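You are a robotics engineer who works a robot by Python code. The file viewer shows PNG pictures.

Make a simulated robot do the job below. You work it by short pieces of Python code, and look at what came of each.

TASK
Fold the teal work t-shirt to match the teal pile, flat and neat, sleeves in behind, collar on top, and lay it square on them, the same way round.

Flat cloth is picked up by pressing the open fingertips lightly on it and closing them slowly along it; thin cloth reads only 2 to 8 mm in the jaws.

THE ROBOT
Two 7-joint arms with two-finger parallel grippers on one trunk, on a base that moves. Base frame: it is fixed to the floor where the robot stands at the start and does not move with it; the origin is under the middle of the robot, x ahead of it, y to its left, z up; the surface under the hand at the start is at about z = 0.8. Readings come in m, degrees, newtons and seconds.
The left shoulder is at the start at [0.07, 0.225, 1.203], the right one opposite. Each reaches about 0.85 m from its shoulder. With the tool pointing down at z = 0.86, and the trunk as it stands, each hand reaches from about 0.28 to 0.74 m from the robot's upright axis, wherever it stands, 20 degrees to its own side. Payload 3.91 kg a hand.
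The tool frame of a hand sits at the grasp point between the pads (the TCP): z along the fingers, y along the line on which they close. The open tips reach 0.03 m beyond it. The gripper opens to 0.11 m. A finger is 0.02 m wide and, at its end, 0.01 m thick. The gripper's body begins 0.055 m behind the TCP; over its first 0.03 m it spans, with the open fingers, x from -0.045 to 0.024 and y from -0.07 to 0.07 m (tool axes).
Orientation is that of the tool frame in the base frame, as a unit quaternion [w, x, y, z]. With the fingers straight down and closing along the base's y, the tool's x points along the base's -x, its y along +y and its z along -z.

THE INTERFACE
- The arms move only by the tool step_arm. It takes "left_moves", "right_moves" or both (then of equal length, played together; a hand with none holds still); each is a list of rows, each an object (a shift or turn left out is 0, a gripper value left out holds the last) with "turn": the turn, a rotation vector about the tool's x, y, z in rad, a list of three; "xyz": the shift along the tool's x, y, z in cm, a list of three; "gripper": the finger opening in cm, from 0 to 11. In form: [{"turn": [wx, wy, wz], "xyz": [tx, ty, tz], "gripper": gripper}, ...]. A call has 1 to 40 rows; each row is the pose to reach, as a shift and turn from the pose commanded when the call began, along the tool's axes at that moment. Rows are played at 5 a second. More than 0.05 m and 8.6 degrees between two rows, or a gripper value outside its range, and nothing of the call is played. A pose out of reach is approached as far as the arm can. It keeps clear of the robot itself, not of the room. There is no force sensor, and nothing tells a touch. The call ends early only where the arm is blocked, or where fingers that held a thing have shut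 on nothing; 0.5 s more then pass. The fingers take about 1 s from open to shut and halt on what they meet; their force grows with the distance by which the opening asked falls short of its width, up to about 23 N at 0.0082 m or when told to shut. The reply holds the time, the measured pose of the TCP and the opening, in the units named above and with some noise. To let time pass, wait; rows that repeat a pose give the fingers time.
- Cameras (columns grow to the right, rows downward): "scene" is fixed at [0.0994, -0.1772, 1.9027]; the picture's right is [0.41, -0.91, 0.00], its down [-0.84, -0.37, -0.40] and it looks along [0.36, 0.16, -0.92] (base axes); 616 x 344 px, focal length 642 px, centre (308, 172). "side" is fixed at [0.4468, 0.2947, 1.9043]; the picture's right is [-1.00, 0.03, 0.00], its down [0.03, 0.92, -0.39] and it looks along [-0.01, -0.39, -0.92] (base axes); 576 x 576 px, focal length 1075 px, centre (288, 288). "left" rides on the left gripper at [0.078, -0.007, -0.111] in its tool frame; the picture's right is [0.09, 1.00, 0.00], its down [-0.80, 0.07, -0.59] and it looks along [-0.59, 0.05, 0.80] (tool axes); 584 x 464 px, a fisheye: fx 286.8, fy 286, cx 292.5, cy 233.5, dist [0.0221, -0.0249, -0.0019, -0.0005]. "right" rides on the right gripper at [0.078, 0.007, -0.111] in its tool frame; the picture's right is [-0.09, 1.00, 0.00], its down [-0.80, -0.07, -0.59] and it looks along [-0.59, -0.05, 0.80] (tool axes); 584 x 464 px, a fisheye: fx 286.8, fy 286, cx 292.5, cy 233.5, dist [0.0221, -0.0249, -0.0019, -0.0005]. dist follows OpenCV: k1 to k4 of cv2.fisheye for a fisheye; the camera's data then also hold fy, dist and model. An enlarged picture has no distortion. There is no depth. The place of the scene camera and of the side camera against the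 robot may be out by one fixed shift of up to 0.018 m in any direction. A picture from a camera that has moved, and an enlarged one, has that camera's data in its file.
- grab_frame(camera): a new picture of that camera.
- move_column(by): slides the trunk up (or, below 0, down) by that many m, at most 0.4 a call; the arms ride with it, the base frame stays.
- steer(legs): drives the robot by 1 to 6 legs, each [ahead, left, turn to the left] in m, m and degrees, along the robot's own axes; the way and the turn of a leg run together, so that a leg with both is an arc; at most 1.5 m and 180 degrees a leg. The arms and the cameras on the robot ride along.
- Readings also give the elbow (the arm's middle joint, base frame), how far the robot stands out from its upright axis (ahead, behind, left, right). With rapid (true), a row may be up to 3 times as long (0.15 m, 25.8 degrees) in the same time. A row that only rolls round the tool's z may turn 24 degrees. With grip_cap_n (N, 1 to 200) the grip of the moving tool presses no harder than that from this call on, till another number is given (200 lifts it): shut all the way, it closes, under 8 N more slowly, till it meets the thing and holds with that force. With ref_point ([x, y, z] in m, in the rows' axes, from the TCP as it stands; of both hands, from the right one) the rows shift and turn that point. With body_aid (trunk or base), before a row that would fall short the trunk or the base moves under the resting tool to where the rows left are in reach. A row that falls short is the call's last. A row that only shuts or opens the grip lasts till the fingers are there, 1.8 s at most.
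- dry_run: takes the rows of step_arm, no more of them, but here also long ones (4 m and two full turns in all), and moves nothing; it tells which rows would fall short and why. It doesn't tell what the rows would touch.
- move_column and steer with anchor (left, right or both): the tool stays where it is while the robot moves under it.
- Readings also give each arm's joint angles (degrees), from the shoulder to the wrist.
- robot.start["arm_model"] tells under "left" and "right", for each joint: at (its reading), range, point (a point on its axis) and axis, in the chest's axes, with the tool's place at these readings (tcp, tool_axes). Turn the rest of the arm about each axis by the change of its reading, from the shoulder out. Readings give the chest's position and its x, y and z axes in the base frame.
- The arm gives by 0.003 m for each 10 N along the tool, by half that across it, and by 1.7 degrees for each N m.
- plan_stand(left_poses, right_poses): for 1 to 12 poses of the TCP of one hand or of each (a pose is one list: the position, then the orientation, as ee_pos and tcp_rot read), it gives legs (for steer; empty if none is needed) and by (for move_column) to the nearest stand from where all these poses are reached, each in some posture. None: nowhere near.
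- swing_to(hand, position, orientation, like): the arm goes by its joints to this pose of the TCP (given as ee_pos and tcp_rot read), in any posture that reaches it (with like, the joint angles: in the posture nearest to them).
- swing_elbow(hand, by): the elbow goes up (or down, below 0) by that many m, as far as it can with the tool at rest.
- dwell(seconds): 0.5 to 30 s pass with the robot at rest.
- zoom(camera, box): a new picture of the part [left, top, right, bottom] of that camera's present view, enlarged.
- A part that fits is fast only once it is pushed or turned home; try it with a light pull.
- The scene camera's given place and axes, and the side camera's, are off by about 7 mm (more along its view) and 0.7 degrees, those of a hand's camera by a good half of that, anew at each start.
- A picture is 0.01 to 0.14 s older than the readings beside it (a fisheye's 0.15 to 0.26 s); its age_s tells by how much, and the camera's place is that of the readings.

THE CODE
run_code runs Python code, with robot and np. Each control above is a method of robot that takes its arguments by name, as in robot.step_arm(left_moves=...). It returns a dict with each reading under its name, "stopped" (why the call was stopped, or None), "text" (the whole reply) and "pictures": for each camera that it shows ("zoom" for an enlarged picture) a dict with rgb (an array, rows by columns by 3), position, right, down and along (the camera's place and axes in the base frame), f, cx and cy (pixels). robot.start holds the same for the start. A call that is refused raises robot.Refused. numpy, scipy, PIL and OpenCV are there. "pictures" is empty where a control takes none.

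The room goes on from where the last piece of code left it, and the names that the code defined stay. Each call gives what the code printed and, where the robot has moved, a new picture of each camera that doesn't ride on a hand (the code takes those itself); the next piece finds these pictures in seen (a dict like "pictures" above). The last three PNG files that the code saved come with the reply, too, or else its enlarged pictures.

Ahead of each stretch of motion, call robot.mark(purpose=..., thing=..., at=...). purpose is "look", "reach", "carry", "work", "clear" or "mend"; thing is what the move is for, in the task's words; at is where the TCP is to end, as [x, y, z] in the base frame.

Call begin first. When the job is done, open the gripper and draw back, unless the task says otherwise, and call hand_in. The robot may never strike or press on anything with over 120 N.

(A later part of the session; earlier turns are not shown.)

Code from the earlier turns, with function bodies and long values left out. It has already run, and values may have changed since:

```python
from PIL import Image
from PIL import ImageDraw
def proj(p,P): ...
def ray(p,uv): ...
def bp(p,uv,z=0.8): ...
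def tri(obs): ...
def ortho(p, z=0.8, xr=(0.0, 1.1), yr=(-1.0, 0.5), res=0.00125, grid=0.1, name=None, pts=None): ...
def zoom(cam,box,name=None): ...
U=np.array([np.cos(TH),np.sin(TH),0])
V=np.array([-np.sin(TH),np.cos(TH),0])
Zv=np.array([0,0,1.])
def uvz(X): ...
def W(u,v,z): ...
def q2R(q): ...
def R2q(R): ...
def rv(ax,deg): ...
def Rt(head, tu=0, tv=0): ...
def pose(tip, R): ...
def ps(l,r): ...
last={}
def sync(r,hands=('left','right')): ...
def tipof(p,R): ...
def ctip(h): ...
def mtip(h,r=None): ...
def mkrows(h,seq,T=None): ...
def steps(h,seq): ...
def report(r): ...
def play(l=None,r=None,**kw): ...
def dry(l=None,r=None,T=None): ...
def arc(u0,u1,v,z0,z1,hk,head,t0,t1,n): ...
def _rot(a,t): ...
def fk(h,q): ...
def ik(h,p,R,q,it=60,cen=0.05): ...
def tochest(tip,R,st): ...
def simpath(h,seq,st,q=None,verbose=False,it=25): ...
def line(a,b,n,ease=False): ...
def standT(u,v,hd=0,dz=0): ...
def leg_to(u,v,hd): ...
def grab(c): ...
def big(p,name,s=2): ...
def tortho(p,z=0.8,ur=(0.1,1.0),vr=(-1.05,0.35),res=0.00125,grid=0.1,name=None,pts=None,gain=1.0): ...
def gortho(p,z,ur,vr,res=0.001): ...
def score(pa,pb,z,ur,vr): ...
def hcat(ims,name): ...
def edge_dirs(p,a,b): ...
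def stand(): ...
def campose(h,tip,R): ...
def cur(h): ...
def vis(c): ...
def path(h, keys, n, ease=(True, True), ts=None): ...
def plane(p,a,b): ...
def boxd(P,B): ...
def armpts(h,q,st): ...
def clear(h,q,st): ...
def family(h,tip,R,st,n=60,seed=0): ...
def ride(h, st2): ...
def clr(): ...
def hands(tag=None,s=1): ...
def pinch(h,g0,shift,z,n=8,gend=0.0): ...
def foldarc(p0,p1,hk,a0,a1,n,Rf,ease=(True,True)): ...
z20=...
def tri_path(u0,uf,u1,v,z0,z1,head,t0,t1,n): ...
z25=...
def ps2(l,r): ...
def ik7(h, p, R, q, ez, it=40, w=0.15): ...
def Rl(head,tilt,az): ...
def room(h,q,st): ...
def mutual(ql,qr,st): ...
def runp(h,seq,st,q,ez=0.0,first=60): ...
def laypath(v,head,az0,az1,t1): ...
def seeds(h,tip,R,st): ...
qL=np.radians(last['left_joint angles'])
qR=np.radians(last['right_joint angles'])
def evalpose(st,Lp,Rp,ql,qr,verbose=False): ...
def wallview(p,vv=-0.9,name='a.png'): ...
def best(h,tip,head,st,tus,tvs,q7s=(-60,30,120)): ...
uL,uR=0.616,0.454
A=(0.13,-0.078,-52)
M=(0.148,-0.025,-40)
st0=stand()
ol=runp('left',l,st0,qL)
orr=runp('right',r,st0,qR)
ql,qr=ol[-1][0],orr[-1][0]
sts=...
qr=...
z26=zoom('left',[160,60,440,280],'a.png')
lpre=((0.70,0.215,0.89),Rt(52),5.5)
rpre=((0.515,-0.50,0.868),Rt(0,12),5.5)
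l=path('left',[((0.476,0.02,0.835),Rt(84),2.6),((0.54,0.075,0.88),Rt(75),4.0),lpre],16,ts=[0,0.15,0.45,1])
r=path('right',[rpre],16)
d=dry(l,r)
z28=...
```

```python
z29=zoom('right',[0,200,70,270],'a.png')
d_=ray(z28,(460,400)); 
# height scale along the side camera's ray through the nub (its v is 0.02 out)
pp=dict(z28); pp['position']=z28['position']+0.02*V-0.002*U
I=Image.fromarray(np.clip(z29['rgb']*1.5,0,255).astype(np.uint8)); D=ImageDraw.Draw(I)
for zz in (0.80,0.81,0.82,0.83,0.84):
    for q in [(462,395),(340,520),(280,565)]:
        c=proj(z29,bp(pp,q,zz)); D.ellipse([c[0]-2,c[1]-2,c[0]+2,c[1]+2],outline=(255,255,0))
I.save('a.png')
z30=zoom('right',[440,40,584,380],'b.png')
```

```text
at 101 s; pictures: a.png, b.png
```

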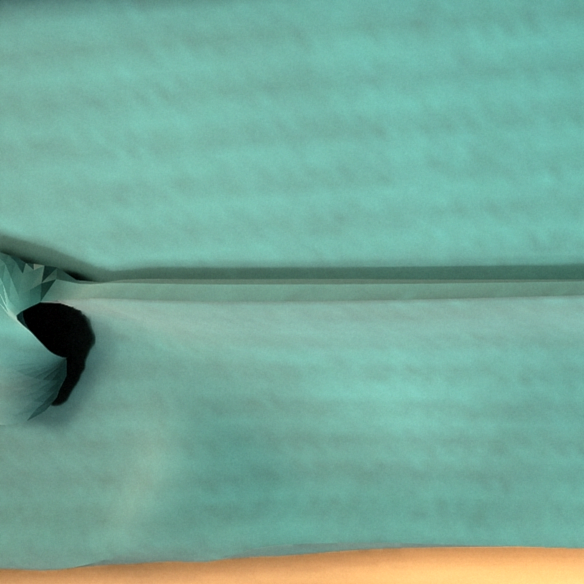

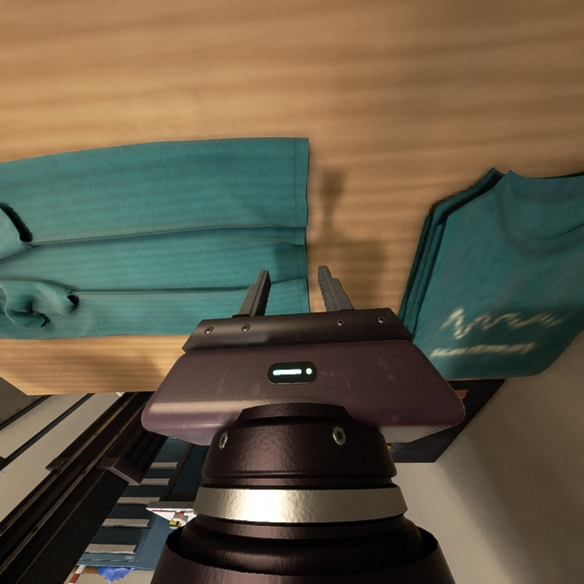

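```python
z29=zoom('right',[0,150,40,320]); print(z29['f'],z29['cx'],z29['cy'])
def mark_heights(z,name,s=4,box=None):
    cs=[(zz,q,proj(z,bp(pp,q,zz))) for zz in (0.80,0.81,0.82,0.83,0.84) for q in [(462,395),(340,520),(280,565),(322,236)]]
    c0=np.mean([c[2] for c in cs],0); box=[int(max(0,c0[0]-110)),int(c0[1]-90),int(max(0,c0[0]-110))+220,int(c0[1]+90)]
    I=Image.fromarray(np.clip(z['rgb']*1.5,0,255).astype(np.uint8)).crop(box).resize((220*s,180*s),Image.LANCZOS); D=ImageDraw.Draw(I)
    for zz,q,c in cs:
        x,y=(c[0]-box[0])*s,(c[1]-box[1])*s; D.ellipse([x-2,y-2,x+2,y+2],outline=(255,255,0) if zz!=0.8 else (255,0,0))
    I.save(name)
mark_heights(z29,'a.png'); mark_heights(z30,'b.png')
```

```text
564.9 1135.2 285.9
at 101 s; pictures: a.png, b.png
```

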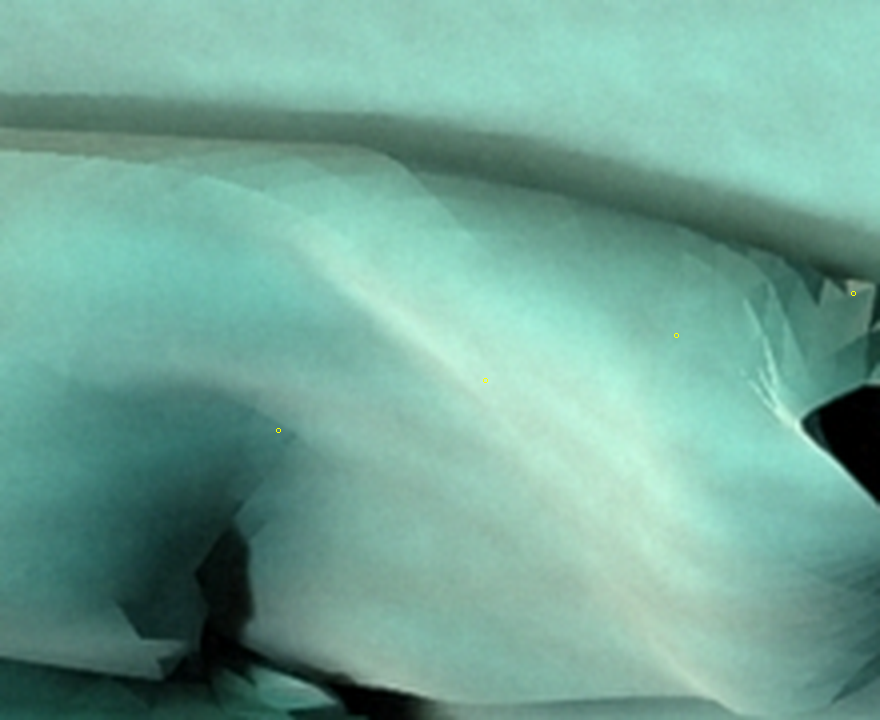

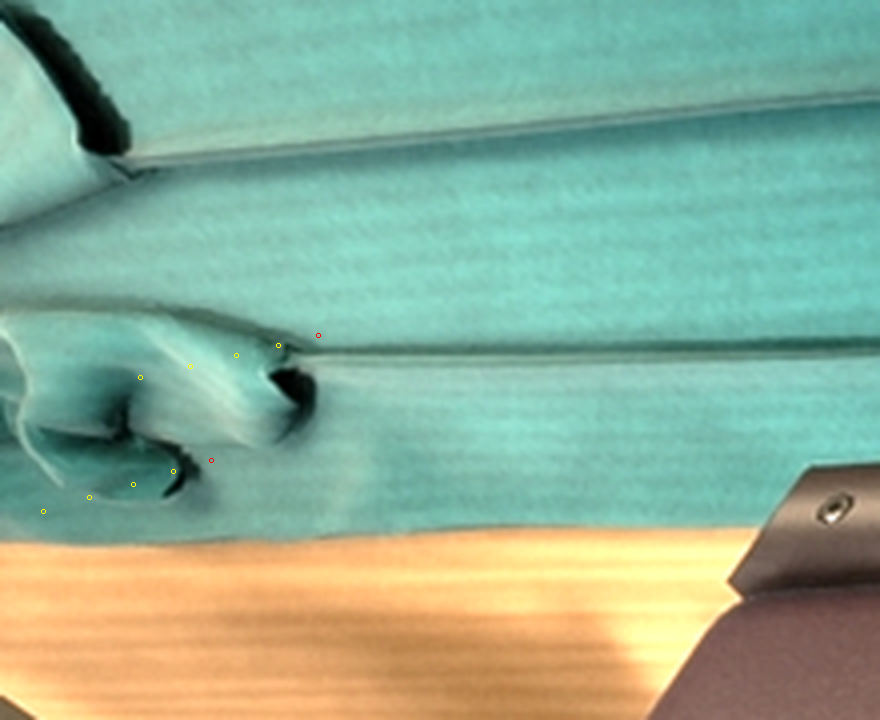

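```python
def legs_to(sts):
    x,y,h=last['robot x, y, heading']; p=np.array([x,y,0.]); out=[]
    for u,v,hd in sts:
        th=9.7+hd-h; d=rv(Zv,-(h+th/2))@(W(u,v,0)-p); k=1/np.sinc(np.radians(th)/2/np.pi)
        out.append([float(d[0]*k),float(d[1]*k),float(th)]); p=W(u,v,0); h+=th
    return out
lg=legs_to([(0.148,-0.022,-38),A]); print(lg)
r_=robot.steer(legs=lg,anchor='right'); sync(r_); report(r_); clr(); print(r_['stopped'])
L31,R31=hands(s=1.3)
S=grab('scene'); tortho(S,0.806,(0.3,0.85),(-0.65,0.3),0.001,0.05,'a.png')
```

```text
[[-0.03504765808201504, -0.035444878560194217, -37.9], [0.02693701915440518, -0.05245630045857844, -14.0]]
t 109.2 stopped None base [0.1401, -0.0522, -42.8] chest z 1.2137
  left tip [ 0.6126 -0.3465  0.8883] err mm [0. 0. 0.] grip 0.054 q [111.5, 37.9, -126.3, 96.4, -65.6, 14.2, 18.6] elbow [ 0.6282 -0.0759  1.293 ]
  right tip [ 0.5172 -0.4999  0.8676] err mm [0. 0. 0.] grip 0.0558 q [86.9, 5.6, -96.3, 64.9, -70.5, -1.6, -83.5] elbow [ 0.1679 -0.5136  1.195 ]
  shelf clearance right 0.050 stand [  0.129  -0.075 -52.5     1.214]
None
at 109 s; pictures: scene, side, h.png, a.png
```

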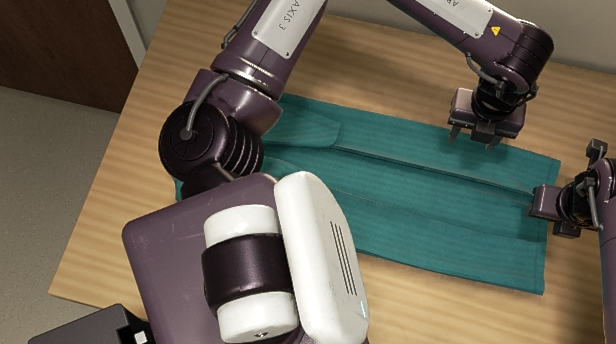

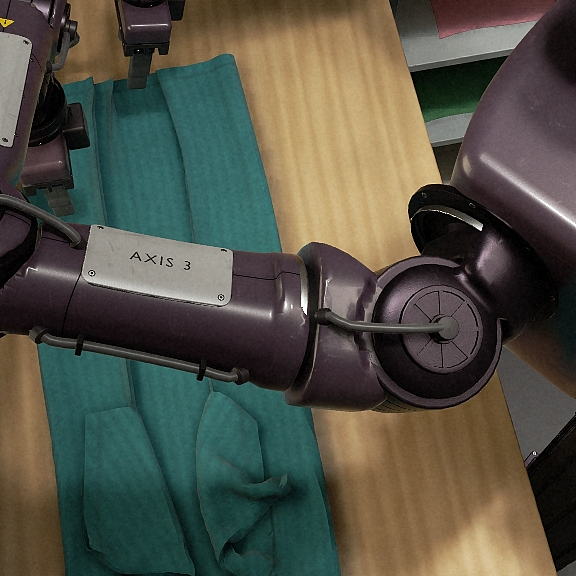

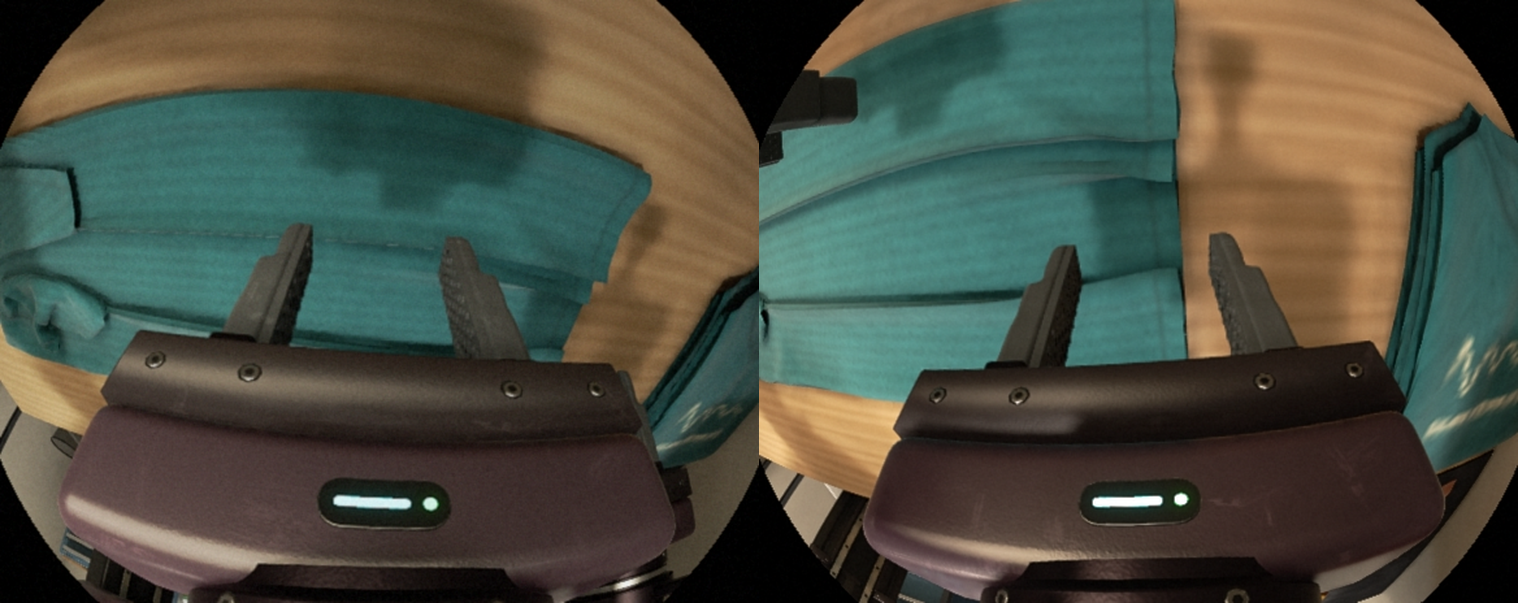

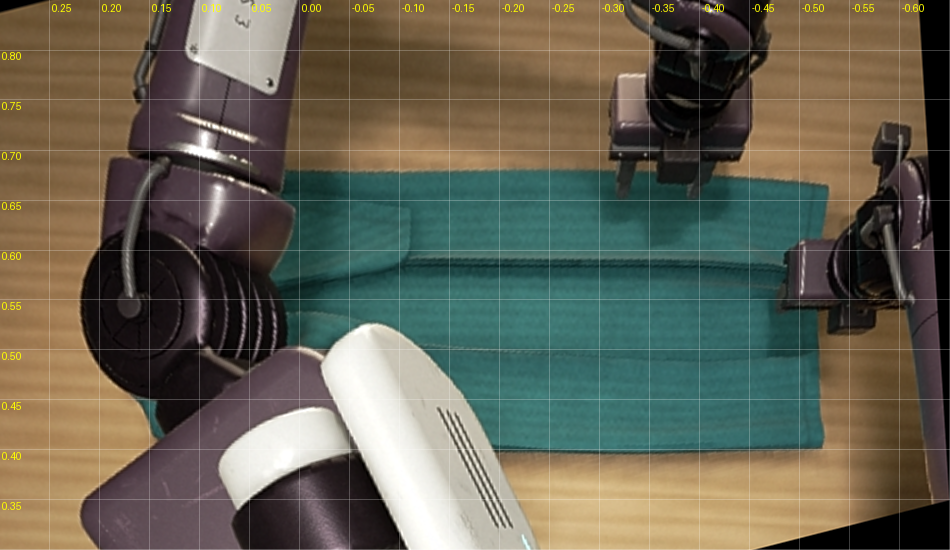

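```python
uL,uR=0.612,0.453
l=path('left',[((uL+0.01,-0.45,0.87),Rt(0,3,0),5.2),((uL,-0.505,0.83),Rt(0,2,3),5.2)],11)
r=path('right',[((uR+0.008,-0.503,0.85),Rt(0,10,2),5.2),((uR,-0.505,0.83),Rt(0,9,3),5.2)],11,ts=[0,0.55,1])
lx=l+[((uL,-0.505,0.80),Rt(0,2,3),None)]; rx=r+[((uR,-0.505,0.80),Rt(0,9,3),None)]
d=dry(lx,rx); print(steps('left',l),steps('right',r),d)
if d.startswith('every'):
    res=play(l,r); clr()
    L32,R32=hands(s=1.3)
    hcat([tortho(L32,0.805,(0.5,0.72),(-0.6,-0.4),0.0004,0.01,gain=1.3),tortho(R32,0.805,(0.36,0.58),(-0.6,-0.4),0.0004,0.01,gain=1.3)],'c.png')
```

```text
(np.float64(0.02016383124958243), np.float64(0.881142222136952)) (np.float64(0.014194863031234226), np.float64(0.5659726253893425)) every row is in reach
t 112.5 stopped None base [0.1401, -0.0522, -42.8] chest z 1.2137
  left tip [ 0.6104 -0.5067  0.8311] err mm [-1.6 -1.7  1.1] grip 0.051 q [93.1, -0.7, -131.7, 40.2, -65.7, 31.1, 8.7] elbow [ 0.5182 -0.2448  1.217 ]
  right tip [ 0.4509 -0.5062  0.8299] err mm [-2.1 -1.2 -0.1] grip 0.0528 q [83.0, 16.1, -96.9, 75.6, -69.9, -2.4, -83.5] elbow [ 0.1197 -0.5399  1.176 ]
  shelf clearance right 0.023 stand [  0.129  -0.075 -52.5     1.214]
at 113 s; pictures: scene, side, h.png, c.png
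```

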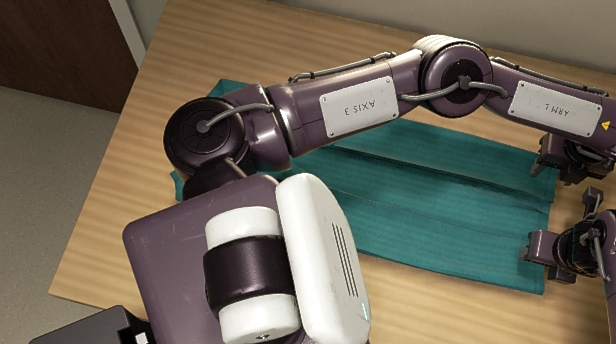

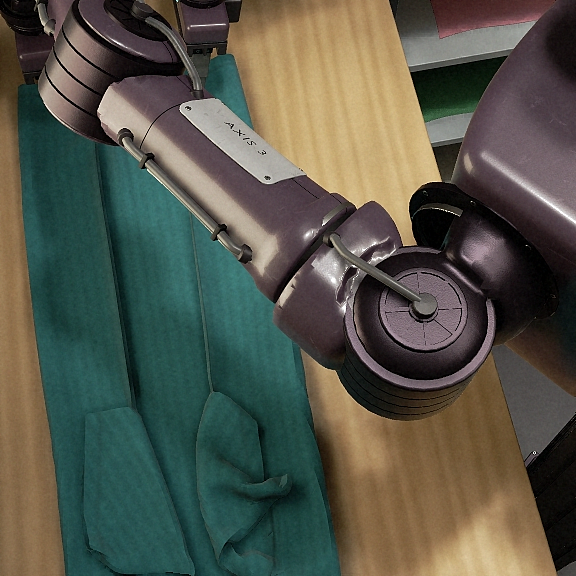

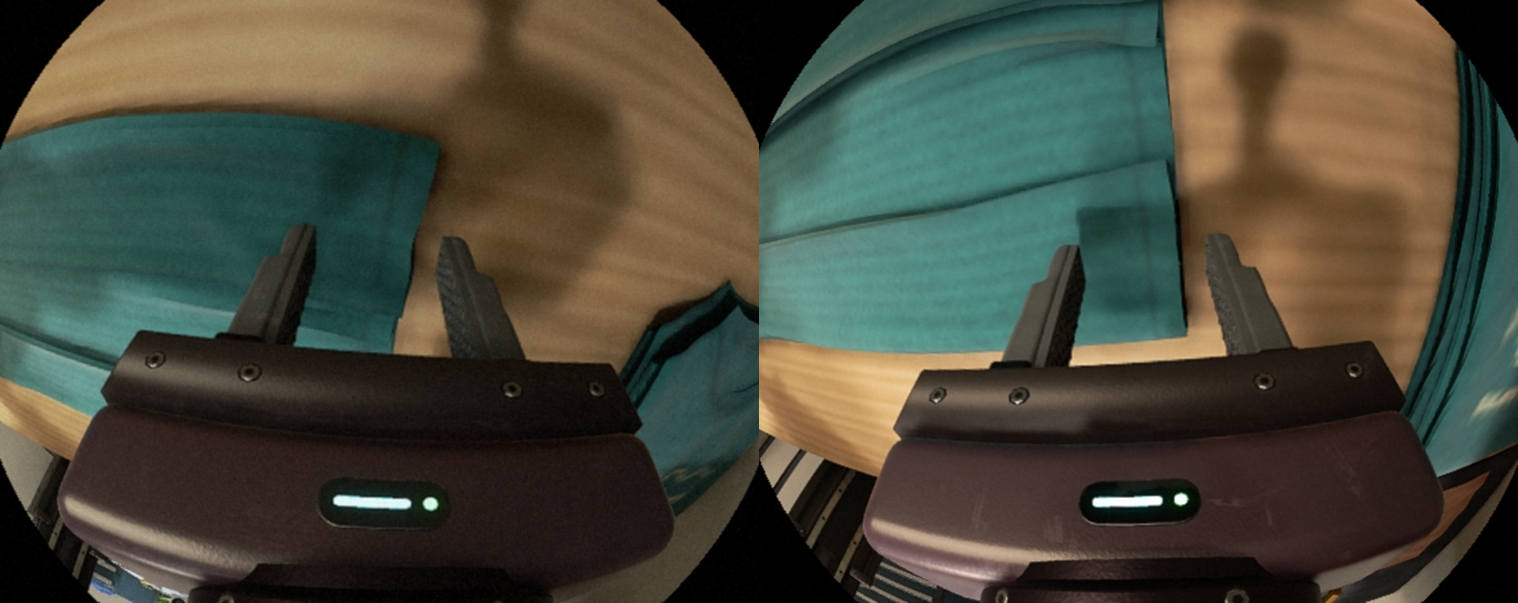

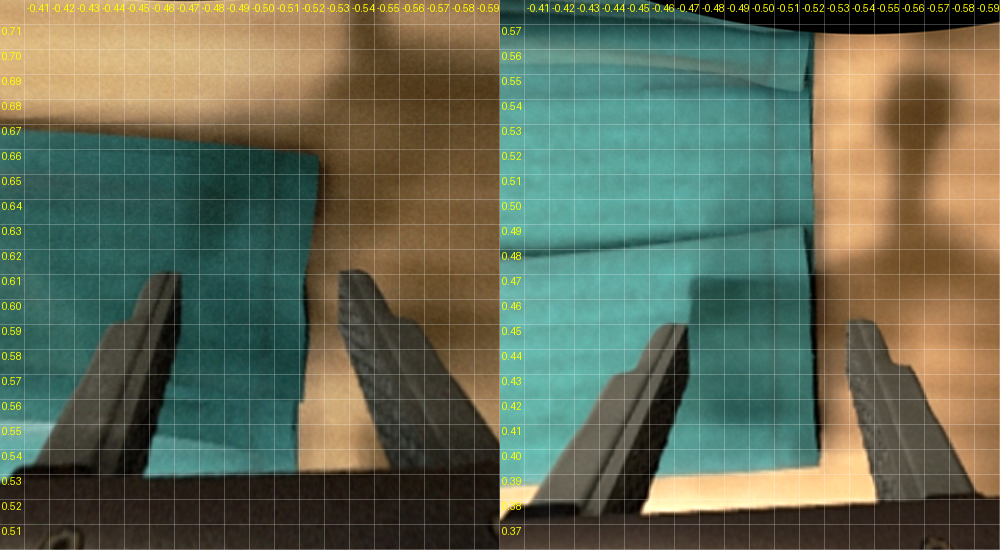

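```python
l=path('left',[((uL+0.002,-0.502,0.8008),Rt(0,2,3),None)],5); r=path('right',[((uR+0.002,-0.503,0.8016),Rt(0,9,3),None)],5)
res=play(l,r); clr()
L33,R33=hands(s=1.3)
```

```text
t 113.9 stopped None base [0.1401, -0.0522, -42.8] chest z 1.2139
  left tip [ 0.6123 -0.5031  0.8039] err mm [-1.7 -1.1  3.1] grip 0.051 q [89.5, -1.6, -133.0, 37.1, -63.6, 30.8, 8.4] elbow [ 0.5137 -0.2471  1.198 ]
  right tip [ 0.4531 -0.5039  0.8038] err mm [-1.9 -0.9  2.2] grip 0.0528 q [80.5, 14.7, -98.4, 72.7, -67.1, -3.2, -85.1] elbow [ 0.1257 -0.5348  1.163 ]
  shelf clearance right 0.030 stand [  0.129  -0.075 -52.5     1.214]
at 114 s; pictures: scene, side, h.png
```

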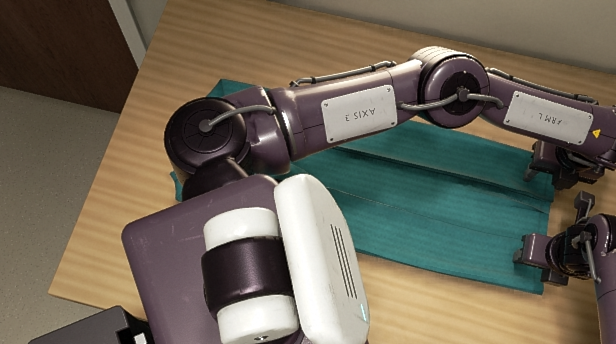

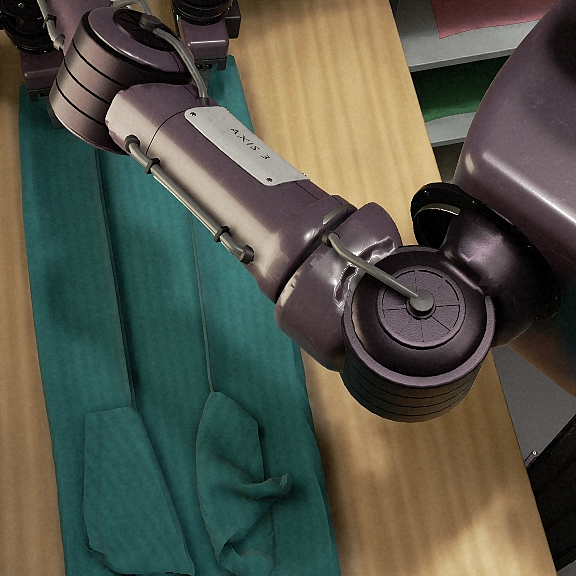

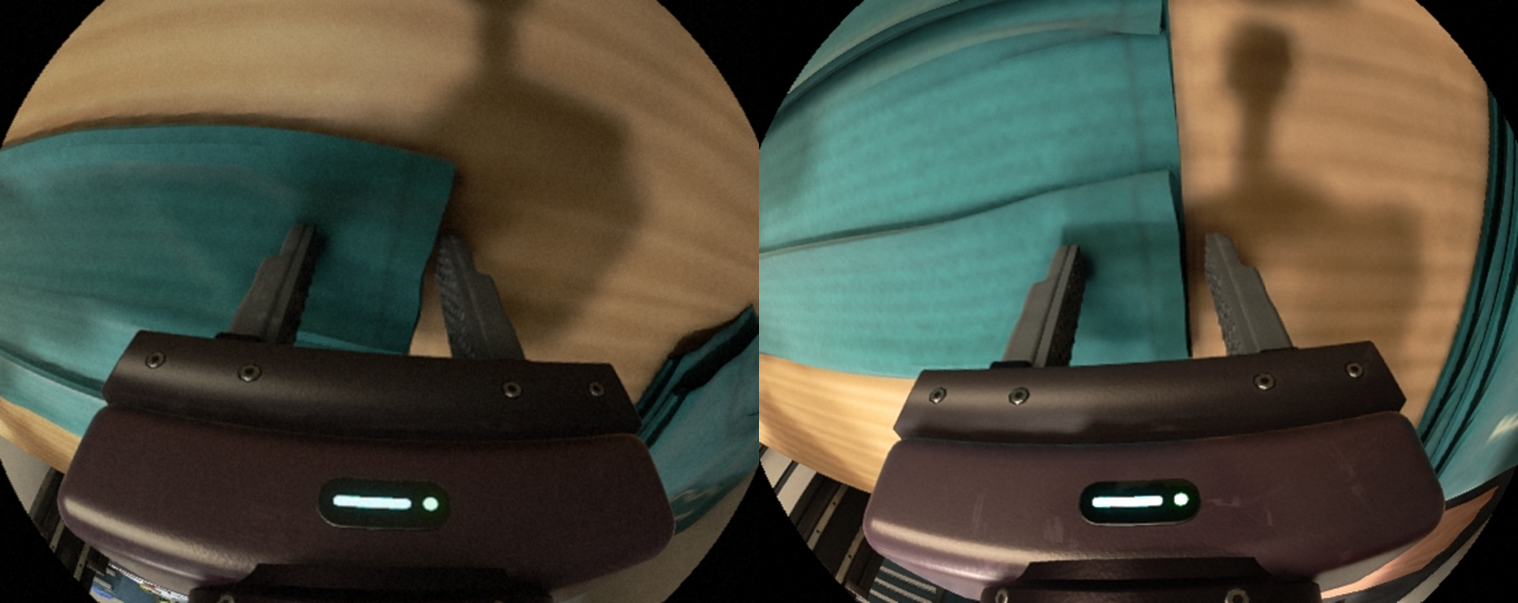

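```python
l=pinch('left',5.2,(0,0.022),0.8012); r=pinch('right',5.2,(0,0.022),0.8016)
res=play(l,r)
zl_=zoom('left',[190,90,420,290]); zr_=zoom('right',[190,90,420,290])
hcat([Image.fromarray(np.clip(z['rgb']*1.5,0,255).astype(np.uint8)) for z in (zl_,zr_)],'a.png')
```

```text
t 116.2 stopped None base [0.1401, -0.0522, -42.8] chest z 1.2138
  left tip [ 0.6116 -0.4817  0.8047] err mm [-2.4 -1.7  3.5] grip 0.0072 q [91.9, 4.8, -129.2, 47.8, -63.7, 25.1, 10.3] elbow [ 0.5403 -0.2283  1.211 ]
  right tip [ 0.4539 -0.483   0.8047] err mm [-1.1 -2.   3.1] grip 0.0075 q [80.2, 14.0, -98.1, 75.7, -67.8, -5.4, -81.8] elbow [ 0.128  -0.5332  1.161 ]
at 116 s; pictures: scene, side, a.png
```

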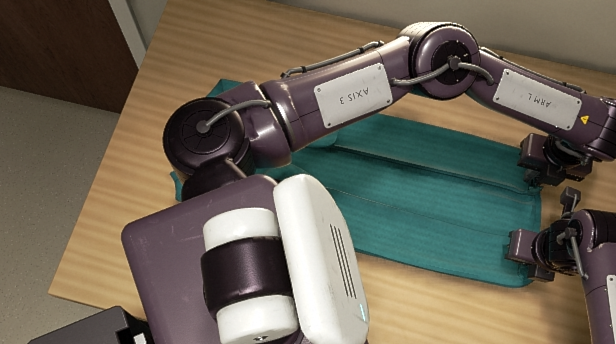

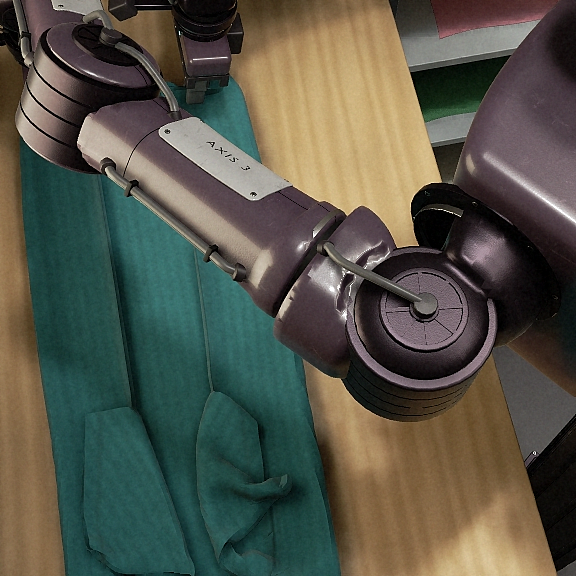

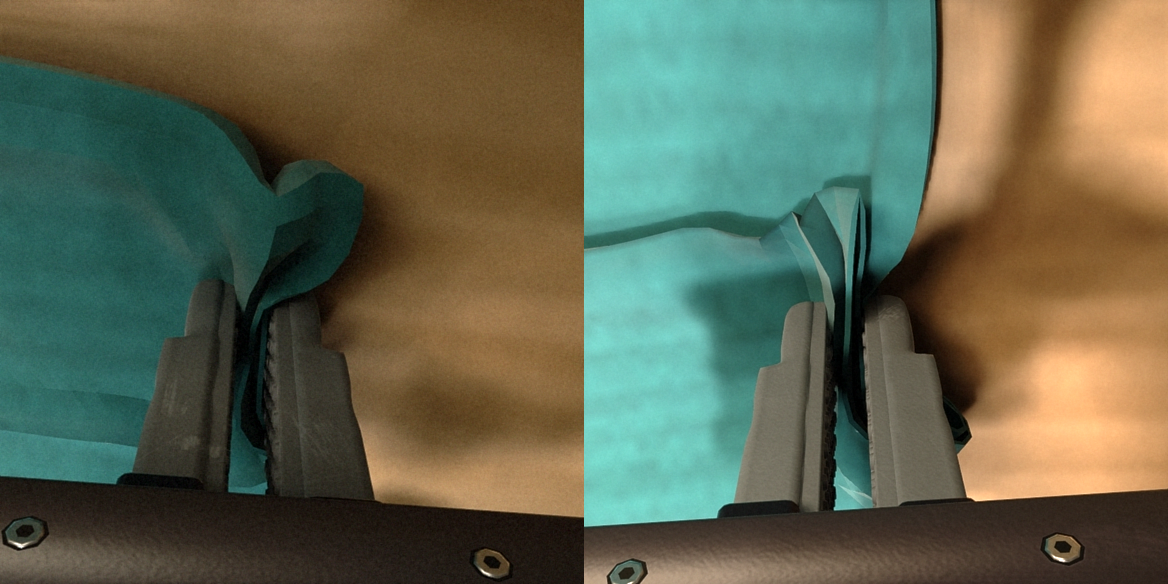

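```python
robot.mark(purpose='work',thing='teal work t-shirt: fold the hem up to the shoulders',at=[float(a) for a in W(0.62,0.10,0.85)])
l=path('left',[((0.617,-0.45,0.848),Rt(0,2,-2),None),((0.619,-0.40,0.902),Rt(0,2,-7),None)],8,ease=(True,False)); r=path('right',[((0.454,-0.45,0.848),Rt(0,11,2),None),((0.454,-0.40,0.902),Rt(0,13,1),None)],8,ease=(True,False))
l2=line(l[-1],((0.62,-0.24,1.056),Rt(0,4,-22),None),8); r2=line(r[-1],((0.455,-0.24,1.056),Rt(0,18,0),None),8)
print(steps('left',l+l2),steps('right',r+r2),dry(l+l2,r+r2))
st=stand(); ol=runp('left',l+l2,st,np.radians(last['left_joint angles'])); orr=runp('right',r+r2,st,np.radians(last['right_joint angles']))
print([round(room('right',b[0],st)[0],3) for b in orr])
l=path('left',[((0.617,-0.45,0.848),Rt(0,2,-2),None),((0.619,-0.40,0.902),Rt(0,2,-7),None)],8); r=path('right',[((0.454,-0.45,0.848),Rt(0,11,2),None),((0.454,-0.40,0.902),Rt(0,13,1),None)],8)
res=play(l,r); clr()
L34,R34=hands(s=1.3)
```

```text
(np.float64(0.028372418838375393), np.float64(1.8915664169601474)) (np.float64(0.0277552656698963), np.float64(0.7263908952461825)) every row is in reach
[np.float64(0.035), np.float64(0.032), np.float64(0.029), np.float64(0.027), np.float64(0.026), np.float64(0.026), np.float64(0.026), np.float64(0.027), np.float64(0.03), np.float64(0.035), np.float64(0.042), np.float64(0.054), np.float64(0.069), np.float64(0.086), np.float64(0.106), np.float64(0.127)]
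t 119.4 stopped None base [0.1401, -0.0522, -42.8] chest z 1.2175
  left tip [ 0.6172 -0.4012  0.9028] err mm [-1.8 -1.2  0.8] grip 0.0069 q [107.3, 36.7, -119.3, 92.0, -64.2, 8.9, 17.6] elbow [ 0.6283 -0.0871  1.283 ]
  right tip [ 0.4524 -0.4004  0.9024] err mm [-1.6 -0.4  0.4] grip 0.0066 q [91.7, 13.9, -96.7, 97.4, -71.6, -5.2, -59.3] elbow [ 0.1314 -0.5368  1.224 ]
  shelf clearance right 0.028 stand [  0.129  -0.075 -52.5     1.218]
at 120 s; pictures: scene, side, h.png
```

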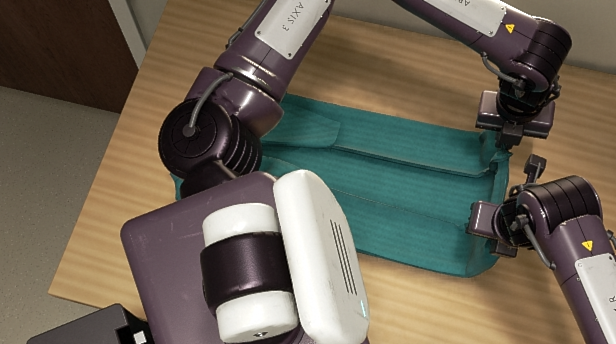

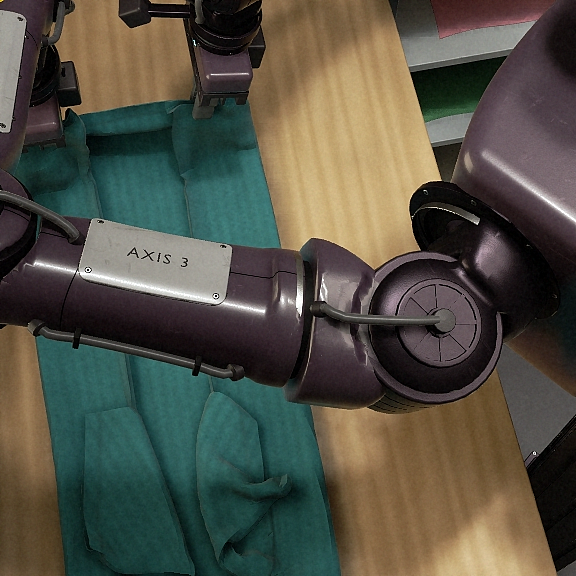

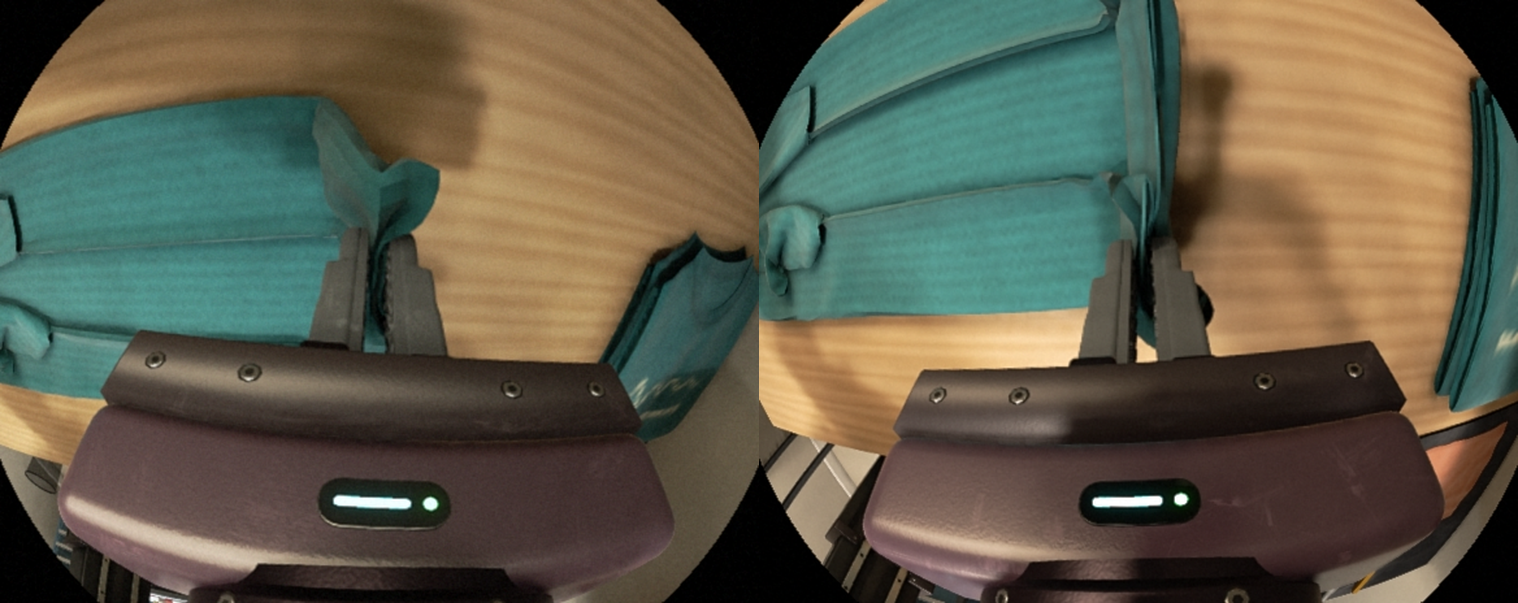

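```python
def qs(): return np.radians(last['left_joint angles']),np.radians(last['right_joint angles'])
Ls=((0.62,-0.235,1.06),Rt(0,6,-25),None); Rs=((0.455,-0.235,1.06),Rt(0,15,0),None)
l=path('left',[Ls],11); r=path('right',[Rs],11)
print(steps('left',l),steps('right',r),dry(l,r))
st=stand(); ql,qr=qs(); ql=runp('left',l,st,ql,ez=0.05)[-1][0]; qr=runp('right',r,st,qr,ez=0.05)[-1][0]
def second(tvl,tvr):
    L_=[((0.62,-0.19,1.093),Rt(0,6,-24),None)]+[((0.62,v,0.805+0.10-v),Rt(0,4,-22+(tvl+22)*s),None) for v,s in ((-0.12,0.2),(-0.04,0.5),(0.03,0.75),(0.09,1))]+[((0.62,0.16,0.82),Rt(0,3,tvl+8),None)]
    R_=[((0.456,-0.19,1.093),Rt(0,15,0),None)]+[((0.457,v,0.805+0.10-v),Rt(0,13,tvr*s),None) for v,s in ((-0.12,0.1),(-0.04,0.4),(0.03,0.7),(0.09,1))]+[((0.457,0.16,0.82),Rt(0,12,tvr+10),None)]
    return L_,R_
for B in [(0.115,-0.035,-3),(0.10,-0.02,-5),(0.12,-0.02,2)]:
    a,b=ql.copy(),qr.copy(); print('B',B)
    for s in np.linspace(0.25,1,4):
        s4=tuple(np.array(st[:3])*(1-s)+np.array(B)*s)+(st[3],)
        a,ea=runp('left',[Ls],s4,a,ez=0.05,first=25)[0]; b,eb=runp('right',[Rs],s4,b,ez=0.05,first=25)[0]
        print('   ',np.round(np.degrees(a)).astype(int),round(ea,3),np.round(np.degrees(b)).astype(int),round(eb,3),round(room('right',b,s4)[0],3),round(mutual(a,b,s4),3))
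    L_,R_=second(-5,8)
    for x,y in zip(runp('left',L_,s4,a,ez=0.03),runp('right',R_,s4,b,ez=0.03)): print('  >',np.round(np.degrees(x[0])).astype(int),round(x[1],3),np.round(np.degrees(y[0])).astype(int),round(y[1],3),round(mutual(x[0],y[0],s4),3))
    print(dry([Ls]+L_,[Rs]+R_,standT(*B)))
```

```text
(np.float64(0.02572008591479071), np.float64(2.0262686668359717)) (np.float64(0.025127802448334832), np.float64(0.2455816440034652)) every row is in reach
B (0.115, -0.035, -3)
    [109  64 -90 120 -76   7  10] 0.0 [114   9 -86 113 -81  11 -23] 0.0 0.131 0.049
    [101  42 -84 106 -76   5   5] 0.0 [117  24 -89 123 -81  13 -16] 0.0 0.123 0.049
    [ 99  21 -82  90 -76   5  -3] 0.0 [124  40 -95 134 -81  16 -10] 0.0 0.119 0.049
    [ 99   0 -81  71 -76   6 -14] 0.0 [ 138   55 -108  141  -81   21   -8] 0.014 0.12 0.039
  > [101   6 -77  76 -81   8 -14] 0.0 [138  46 -99 140 -81  27   1] 0.0 0.047
  > [ 96  16 -82  85 -81   7 -16] 0.0 [119  30 -94 135 -81  12  13] 0.0 0.04
  > [ 96  26 -96  94 -72   6 -18] 0.0 [102  14 -97 125 -81  -6  18] 0.0 0.036
  > [  98   32 -111   97  -63    4  -22] 0.0 [  96    0 -106  112  -71  -14   18] 0.0 0.034
  > [  99   33 -124   96  -54    3  -25] 0.0 [  98  -15 -118   99  -56  -12   19] 0.0 0.032
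  > [  99   38 -124   96  -63    1  -30] 0.0 [  98  -19 -119   94  -44  -11   18] 0.0 0.033
right hand would fall short: row 1 (row 1: joint 4, 5 at its end (1 is at the shoulder); short by 0.009 m and 1.0 degrees; another posture of the arm reaches the last pose; with body_aid the robot looks for a place from which the rows are in reach)
B (0.1, -0.02, -5)
    [109  64 -91 119 -76   6   9] 0.0 [114   9 -86 112 -81  11 -24] 0.0 0.133 0.049
    [101  42 -84 104 -76   5   4] 0.0 [117  23 -90 121 -81  13 -19] 0.0 0.126 0.049
    [ 99  21 -83  87 -76   5  -5] 0.0 [122  39 -95 130 -81  15 -14] 0.0 0.121 0.049
    [ 99  -1 -81  66 -76   6 -16] 0.0 [ 136   56 -108  140  -81   18  -12] 0.0 0.118 0.049
  > [101   6 -78  72 -81   8 -15] 0.0 [ 137   46 -101  136  -81   24   -5] 0.0 0.047
  > [ 96  15 -82  81 -81   6 -17] 0.0 [118  31 -95 132 -81  11   6] 0.0 0.04
  > [ 96  26 -97  91 -72   6 -18] 0.0 [101  16 -96 123 -81  -6  12] 0.0 0.036
  > [  98   31 -111   95  -63    5  -21] 0.0 [  96    2 -106  110  -70  -13   13] 0.0 0.034
  > [  99   33 -124   94  -54    4  -24] 0.0 [  98  -13 -119   98  -55  -11   15] 0.0 0.032
  > [  99   37 -124   93  -63    2  -30] 0.0 [  98  -17 -120   93  -43  -10   15] 0.0 0.033
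every row is in reach
B (0.12, -0.02, 2)
    [107  61 -89 118 -76   6  10] 0.0 [114  11 -86 114 -81  12 -22] 0.0 0.13 0.049
    [101  37 -83 102 -76   4   4] 0.0 [118  28 -90 126 -81  14 -15] 0.0 0.122 0.049
    [ 99  13 -82  84 -76   5  -5] 0.0 [128  47 -98 138 -81  17  -9] 0.0 0.117 0.049
    [ 99 -11 -80  61 -76   6 -18] 0.0 [ 152   61 -123  141  -81   25  -13] 0.039 0.129 0.022
  > [101  -4 -77  67 -81   8 -17] 0.0 [ 149   52 -109  141  -81   31   -2] 0.022 0.03
  > [ 96   6 -82  77 -81   6 -18] 0.0 [123  39 -97 141 -81  14  15] 0.005 0.035
  > [ 96  16 -96  88 -72   7 -19] 0.0 [104  21 -98 132 -81  -6  22] 0.0 0.036
  > [  97   22 -110   92  -63    6  -21] 0.0 [  96    7 -107  119  -73  -16   22] 0.0 0.034
  > [  98   24 -123   92  -54    5  -24] 0.0 [  97   -7 -119  106  -57  -16   23] 0.0 0.032
  > [  98   28 -123   91  -62    3  -29] 0.0 [  98  -11 -120  101  -46  -16   21] 0.0 0.033
right hand would fall short: row 1, 2, 3 (row 1: joint 4, 5 at its end (1 is at the shoulder); short by 0.074 m and 11.0 degrees; another posture of the arm reaches the last pose; with body_aid the robot looks for a place from which the rows are in reach)
at 120 s; pictures: scene, side
```

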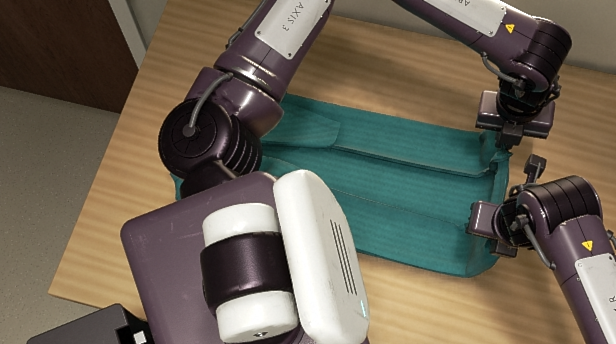

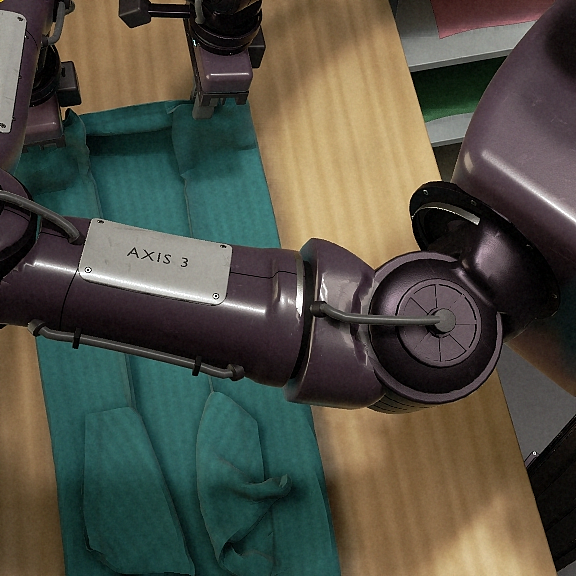

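```python
Rs=((0.455,-0.235,1.06),Rt(0,12,0),None)
l=path('left',[Ls],11); r=path('right',[Rs],11)
res=play(l,r); clr()
if not res['stopped']:
    B=(0.09,-0.025,-6)
    r_=robot.steer(legs=legs_to([B]),anchor='both'); sync(r_); report(r_); clr(); print(r_['stopped'])
    L35,R35=hands(s=1.3)
```

```text
t 122.2 stopped None base [0.1401, -0.0522, -42.8] chest z 1.2136
  left tip [ 0.6189 -0.2359  1.0605] err mm [-1.1 -0.9  0.5] grip 0.0066 q [135.0, 86.0, -109.3, 132.1, -83.2, 9.4, 11.1] elbow [0.6057 0.1602 1.237 ]
  right tip [ 0.4534 -0.236   1.0595] err mm [-1.6 -1.  -0.5] grip 0.0066 q [125.6, -4.9, -91.5, 103.7, -68.9, 22.3, -26.8] elbow [ 0.1764 -0.4339  1.386 ]
  shelf clearance right 0.196 stand [  0.129  -0.075 -52.5     1.214]
t 129.8 stopped None base [0.0939, -0.0123, 4.2] chest z 1.2141
  left tip [ 0.618  -0.2344  1.0607] err mm [0. 0. 0.] grip 0.0066 q [116.1, 2.3, -106.4, 75.2, -53.2, 25.5, 0.7] elbow [0.4508 0.1563 1.342 ]
  right tip [ 0.4532 -0.2343  1.0603] err mm [0. 0. 0.] grip 0.0066 q [130.5, 52.3, -101.8, 135.0, -84.0, 19.8, -13.7] elbow [ 0.2671 -0.4971  1.34  ]
  shelf clearance right 0.116 stand [ 0.09  -0.028 -5.5    1.214]
None
at 130 s; pictures: scene, side, h.png
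```

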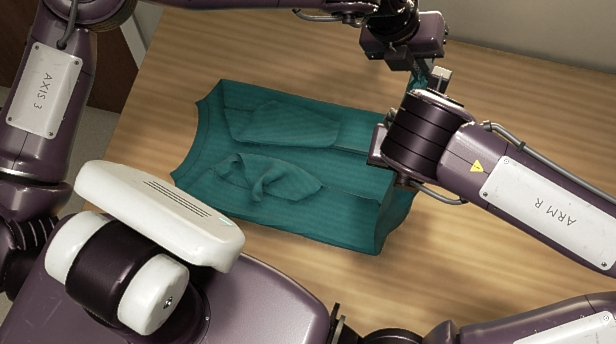

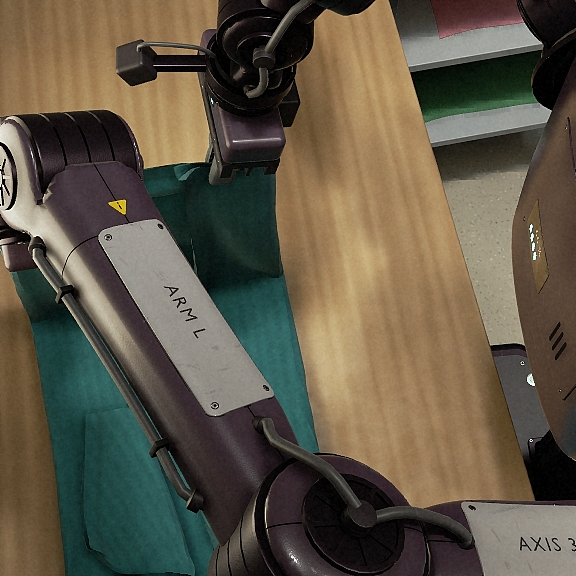

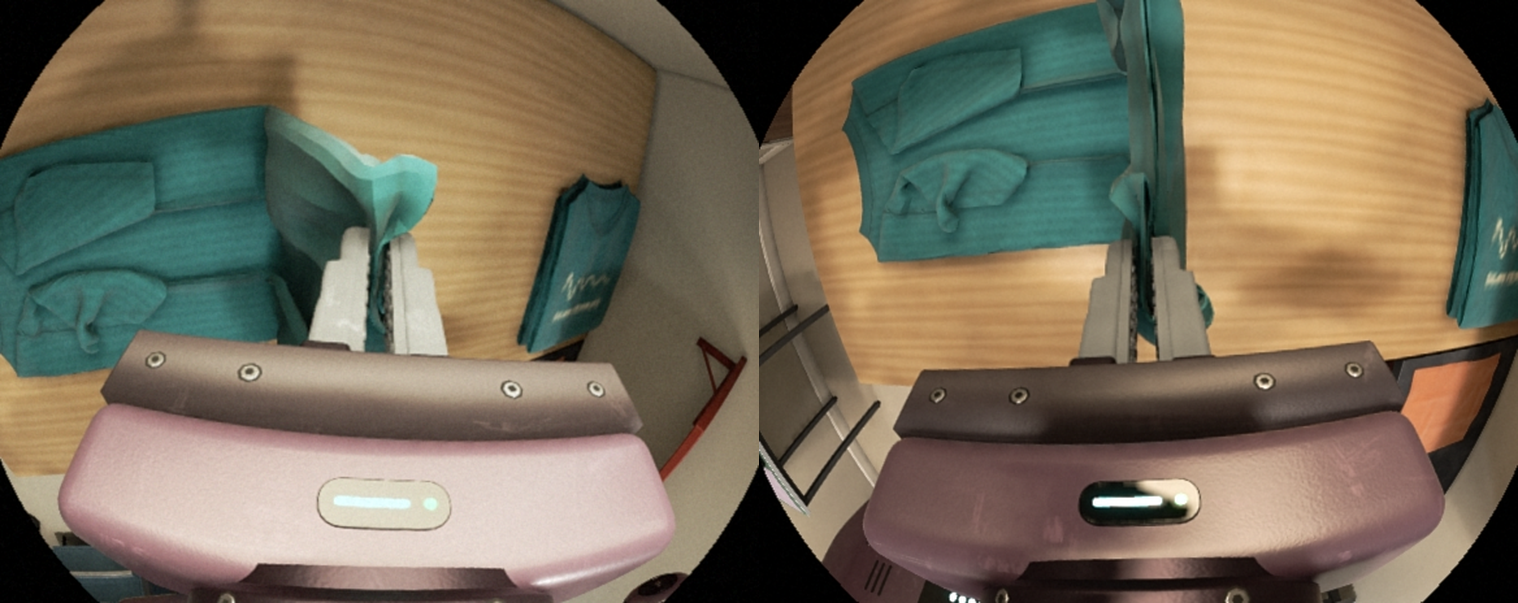

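```python
z35=zoom('left',[500,230,584,380],'a.png'); z36=zoom('left',[390,110,510,290])
wallview(z35,-0.995).resize((1300,600)).save('b.png')
S=grab('scene')
hcat([tortho(S,0.803,(0.35,0.75),(-0.3,0.25),0.0008,0.05),tortho(z36,0.83,(0.2,0.66),(-1.02,-0.62),0.0009,0.05,gain=1.4)],'c.png')
```

```text
at 130 s; pictures: a.png, b.png, c.png
```

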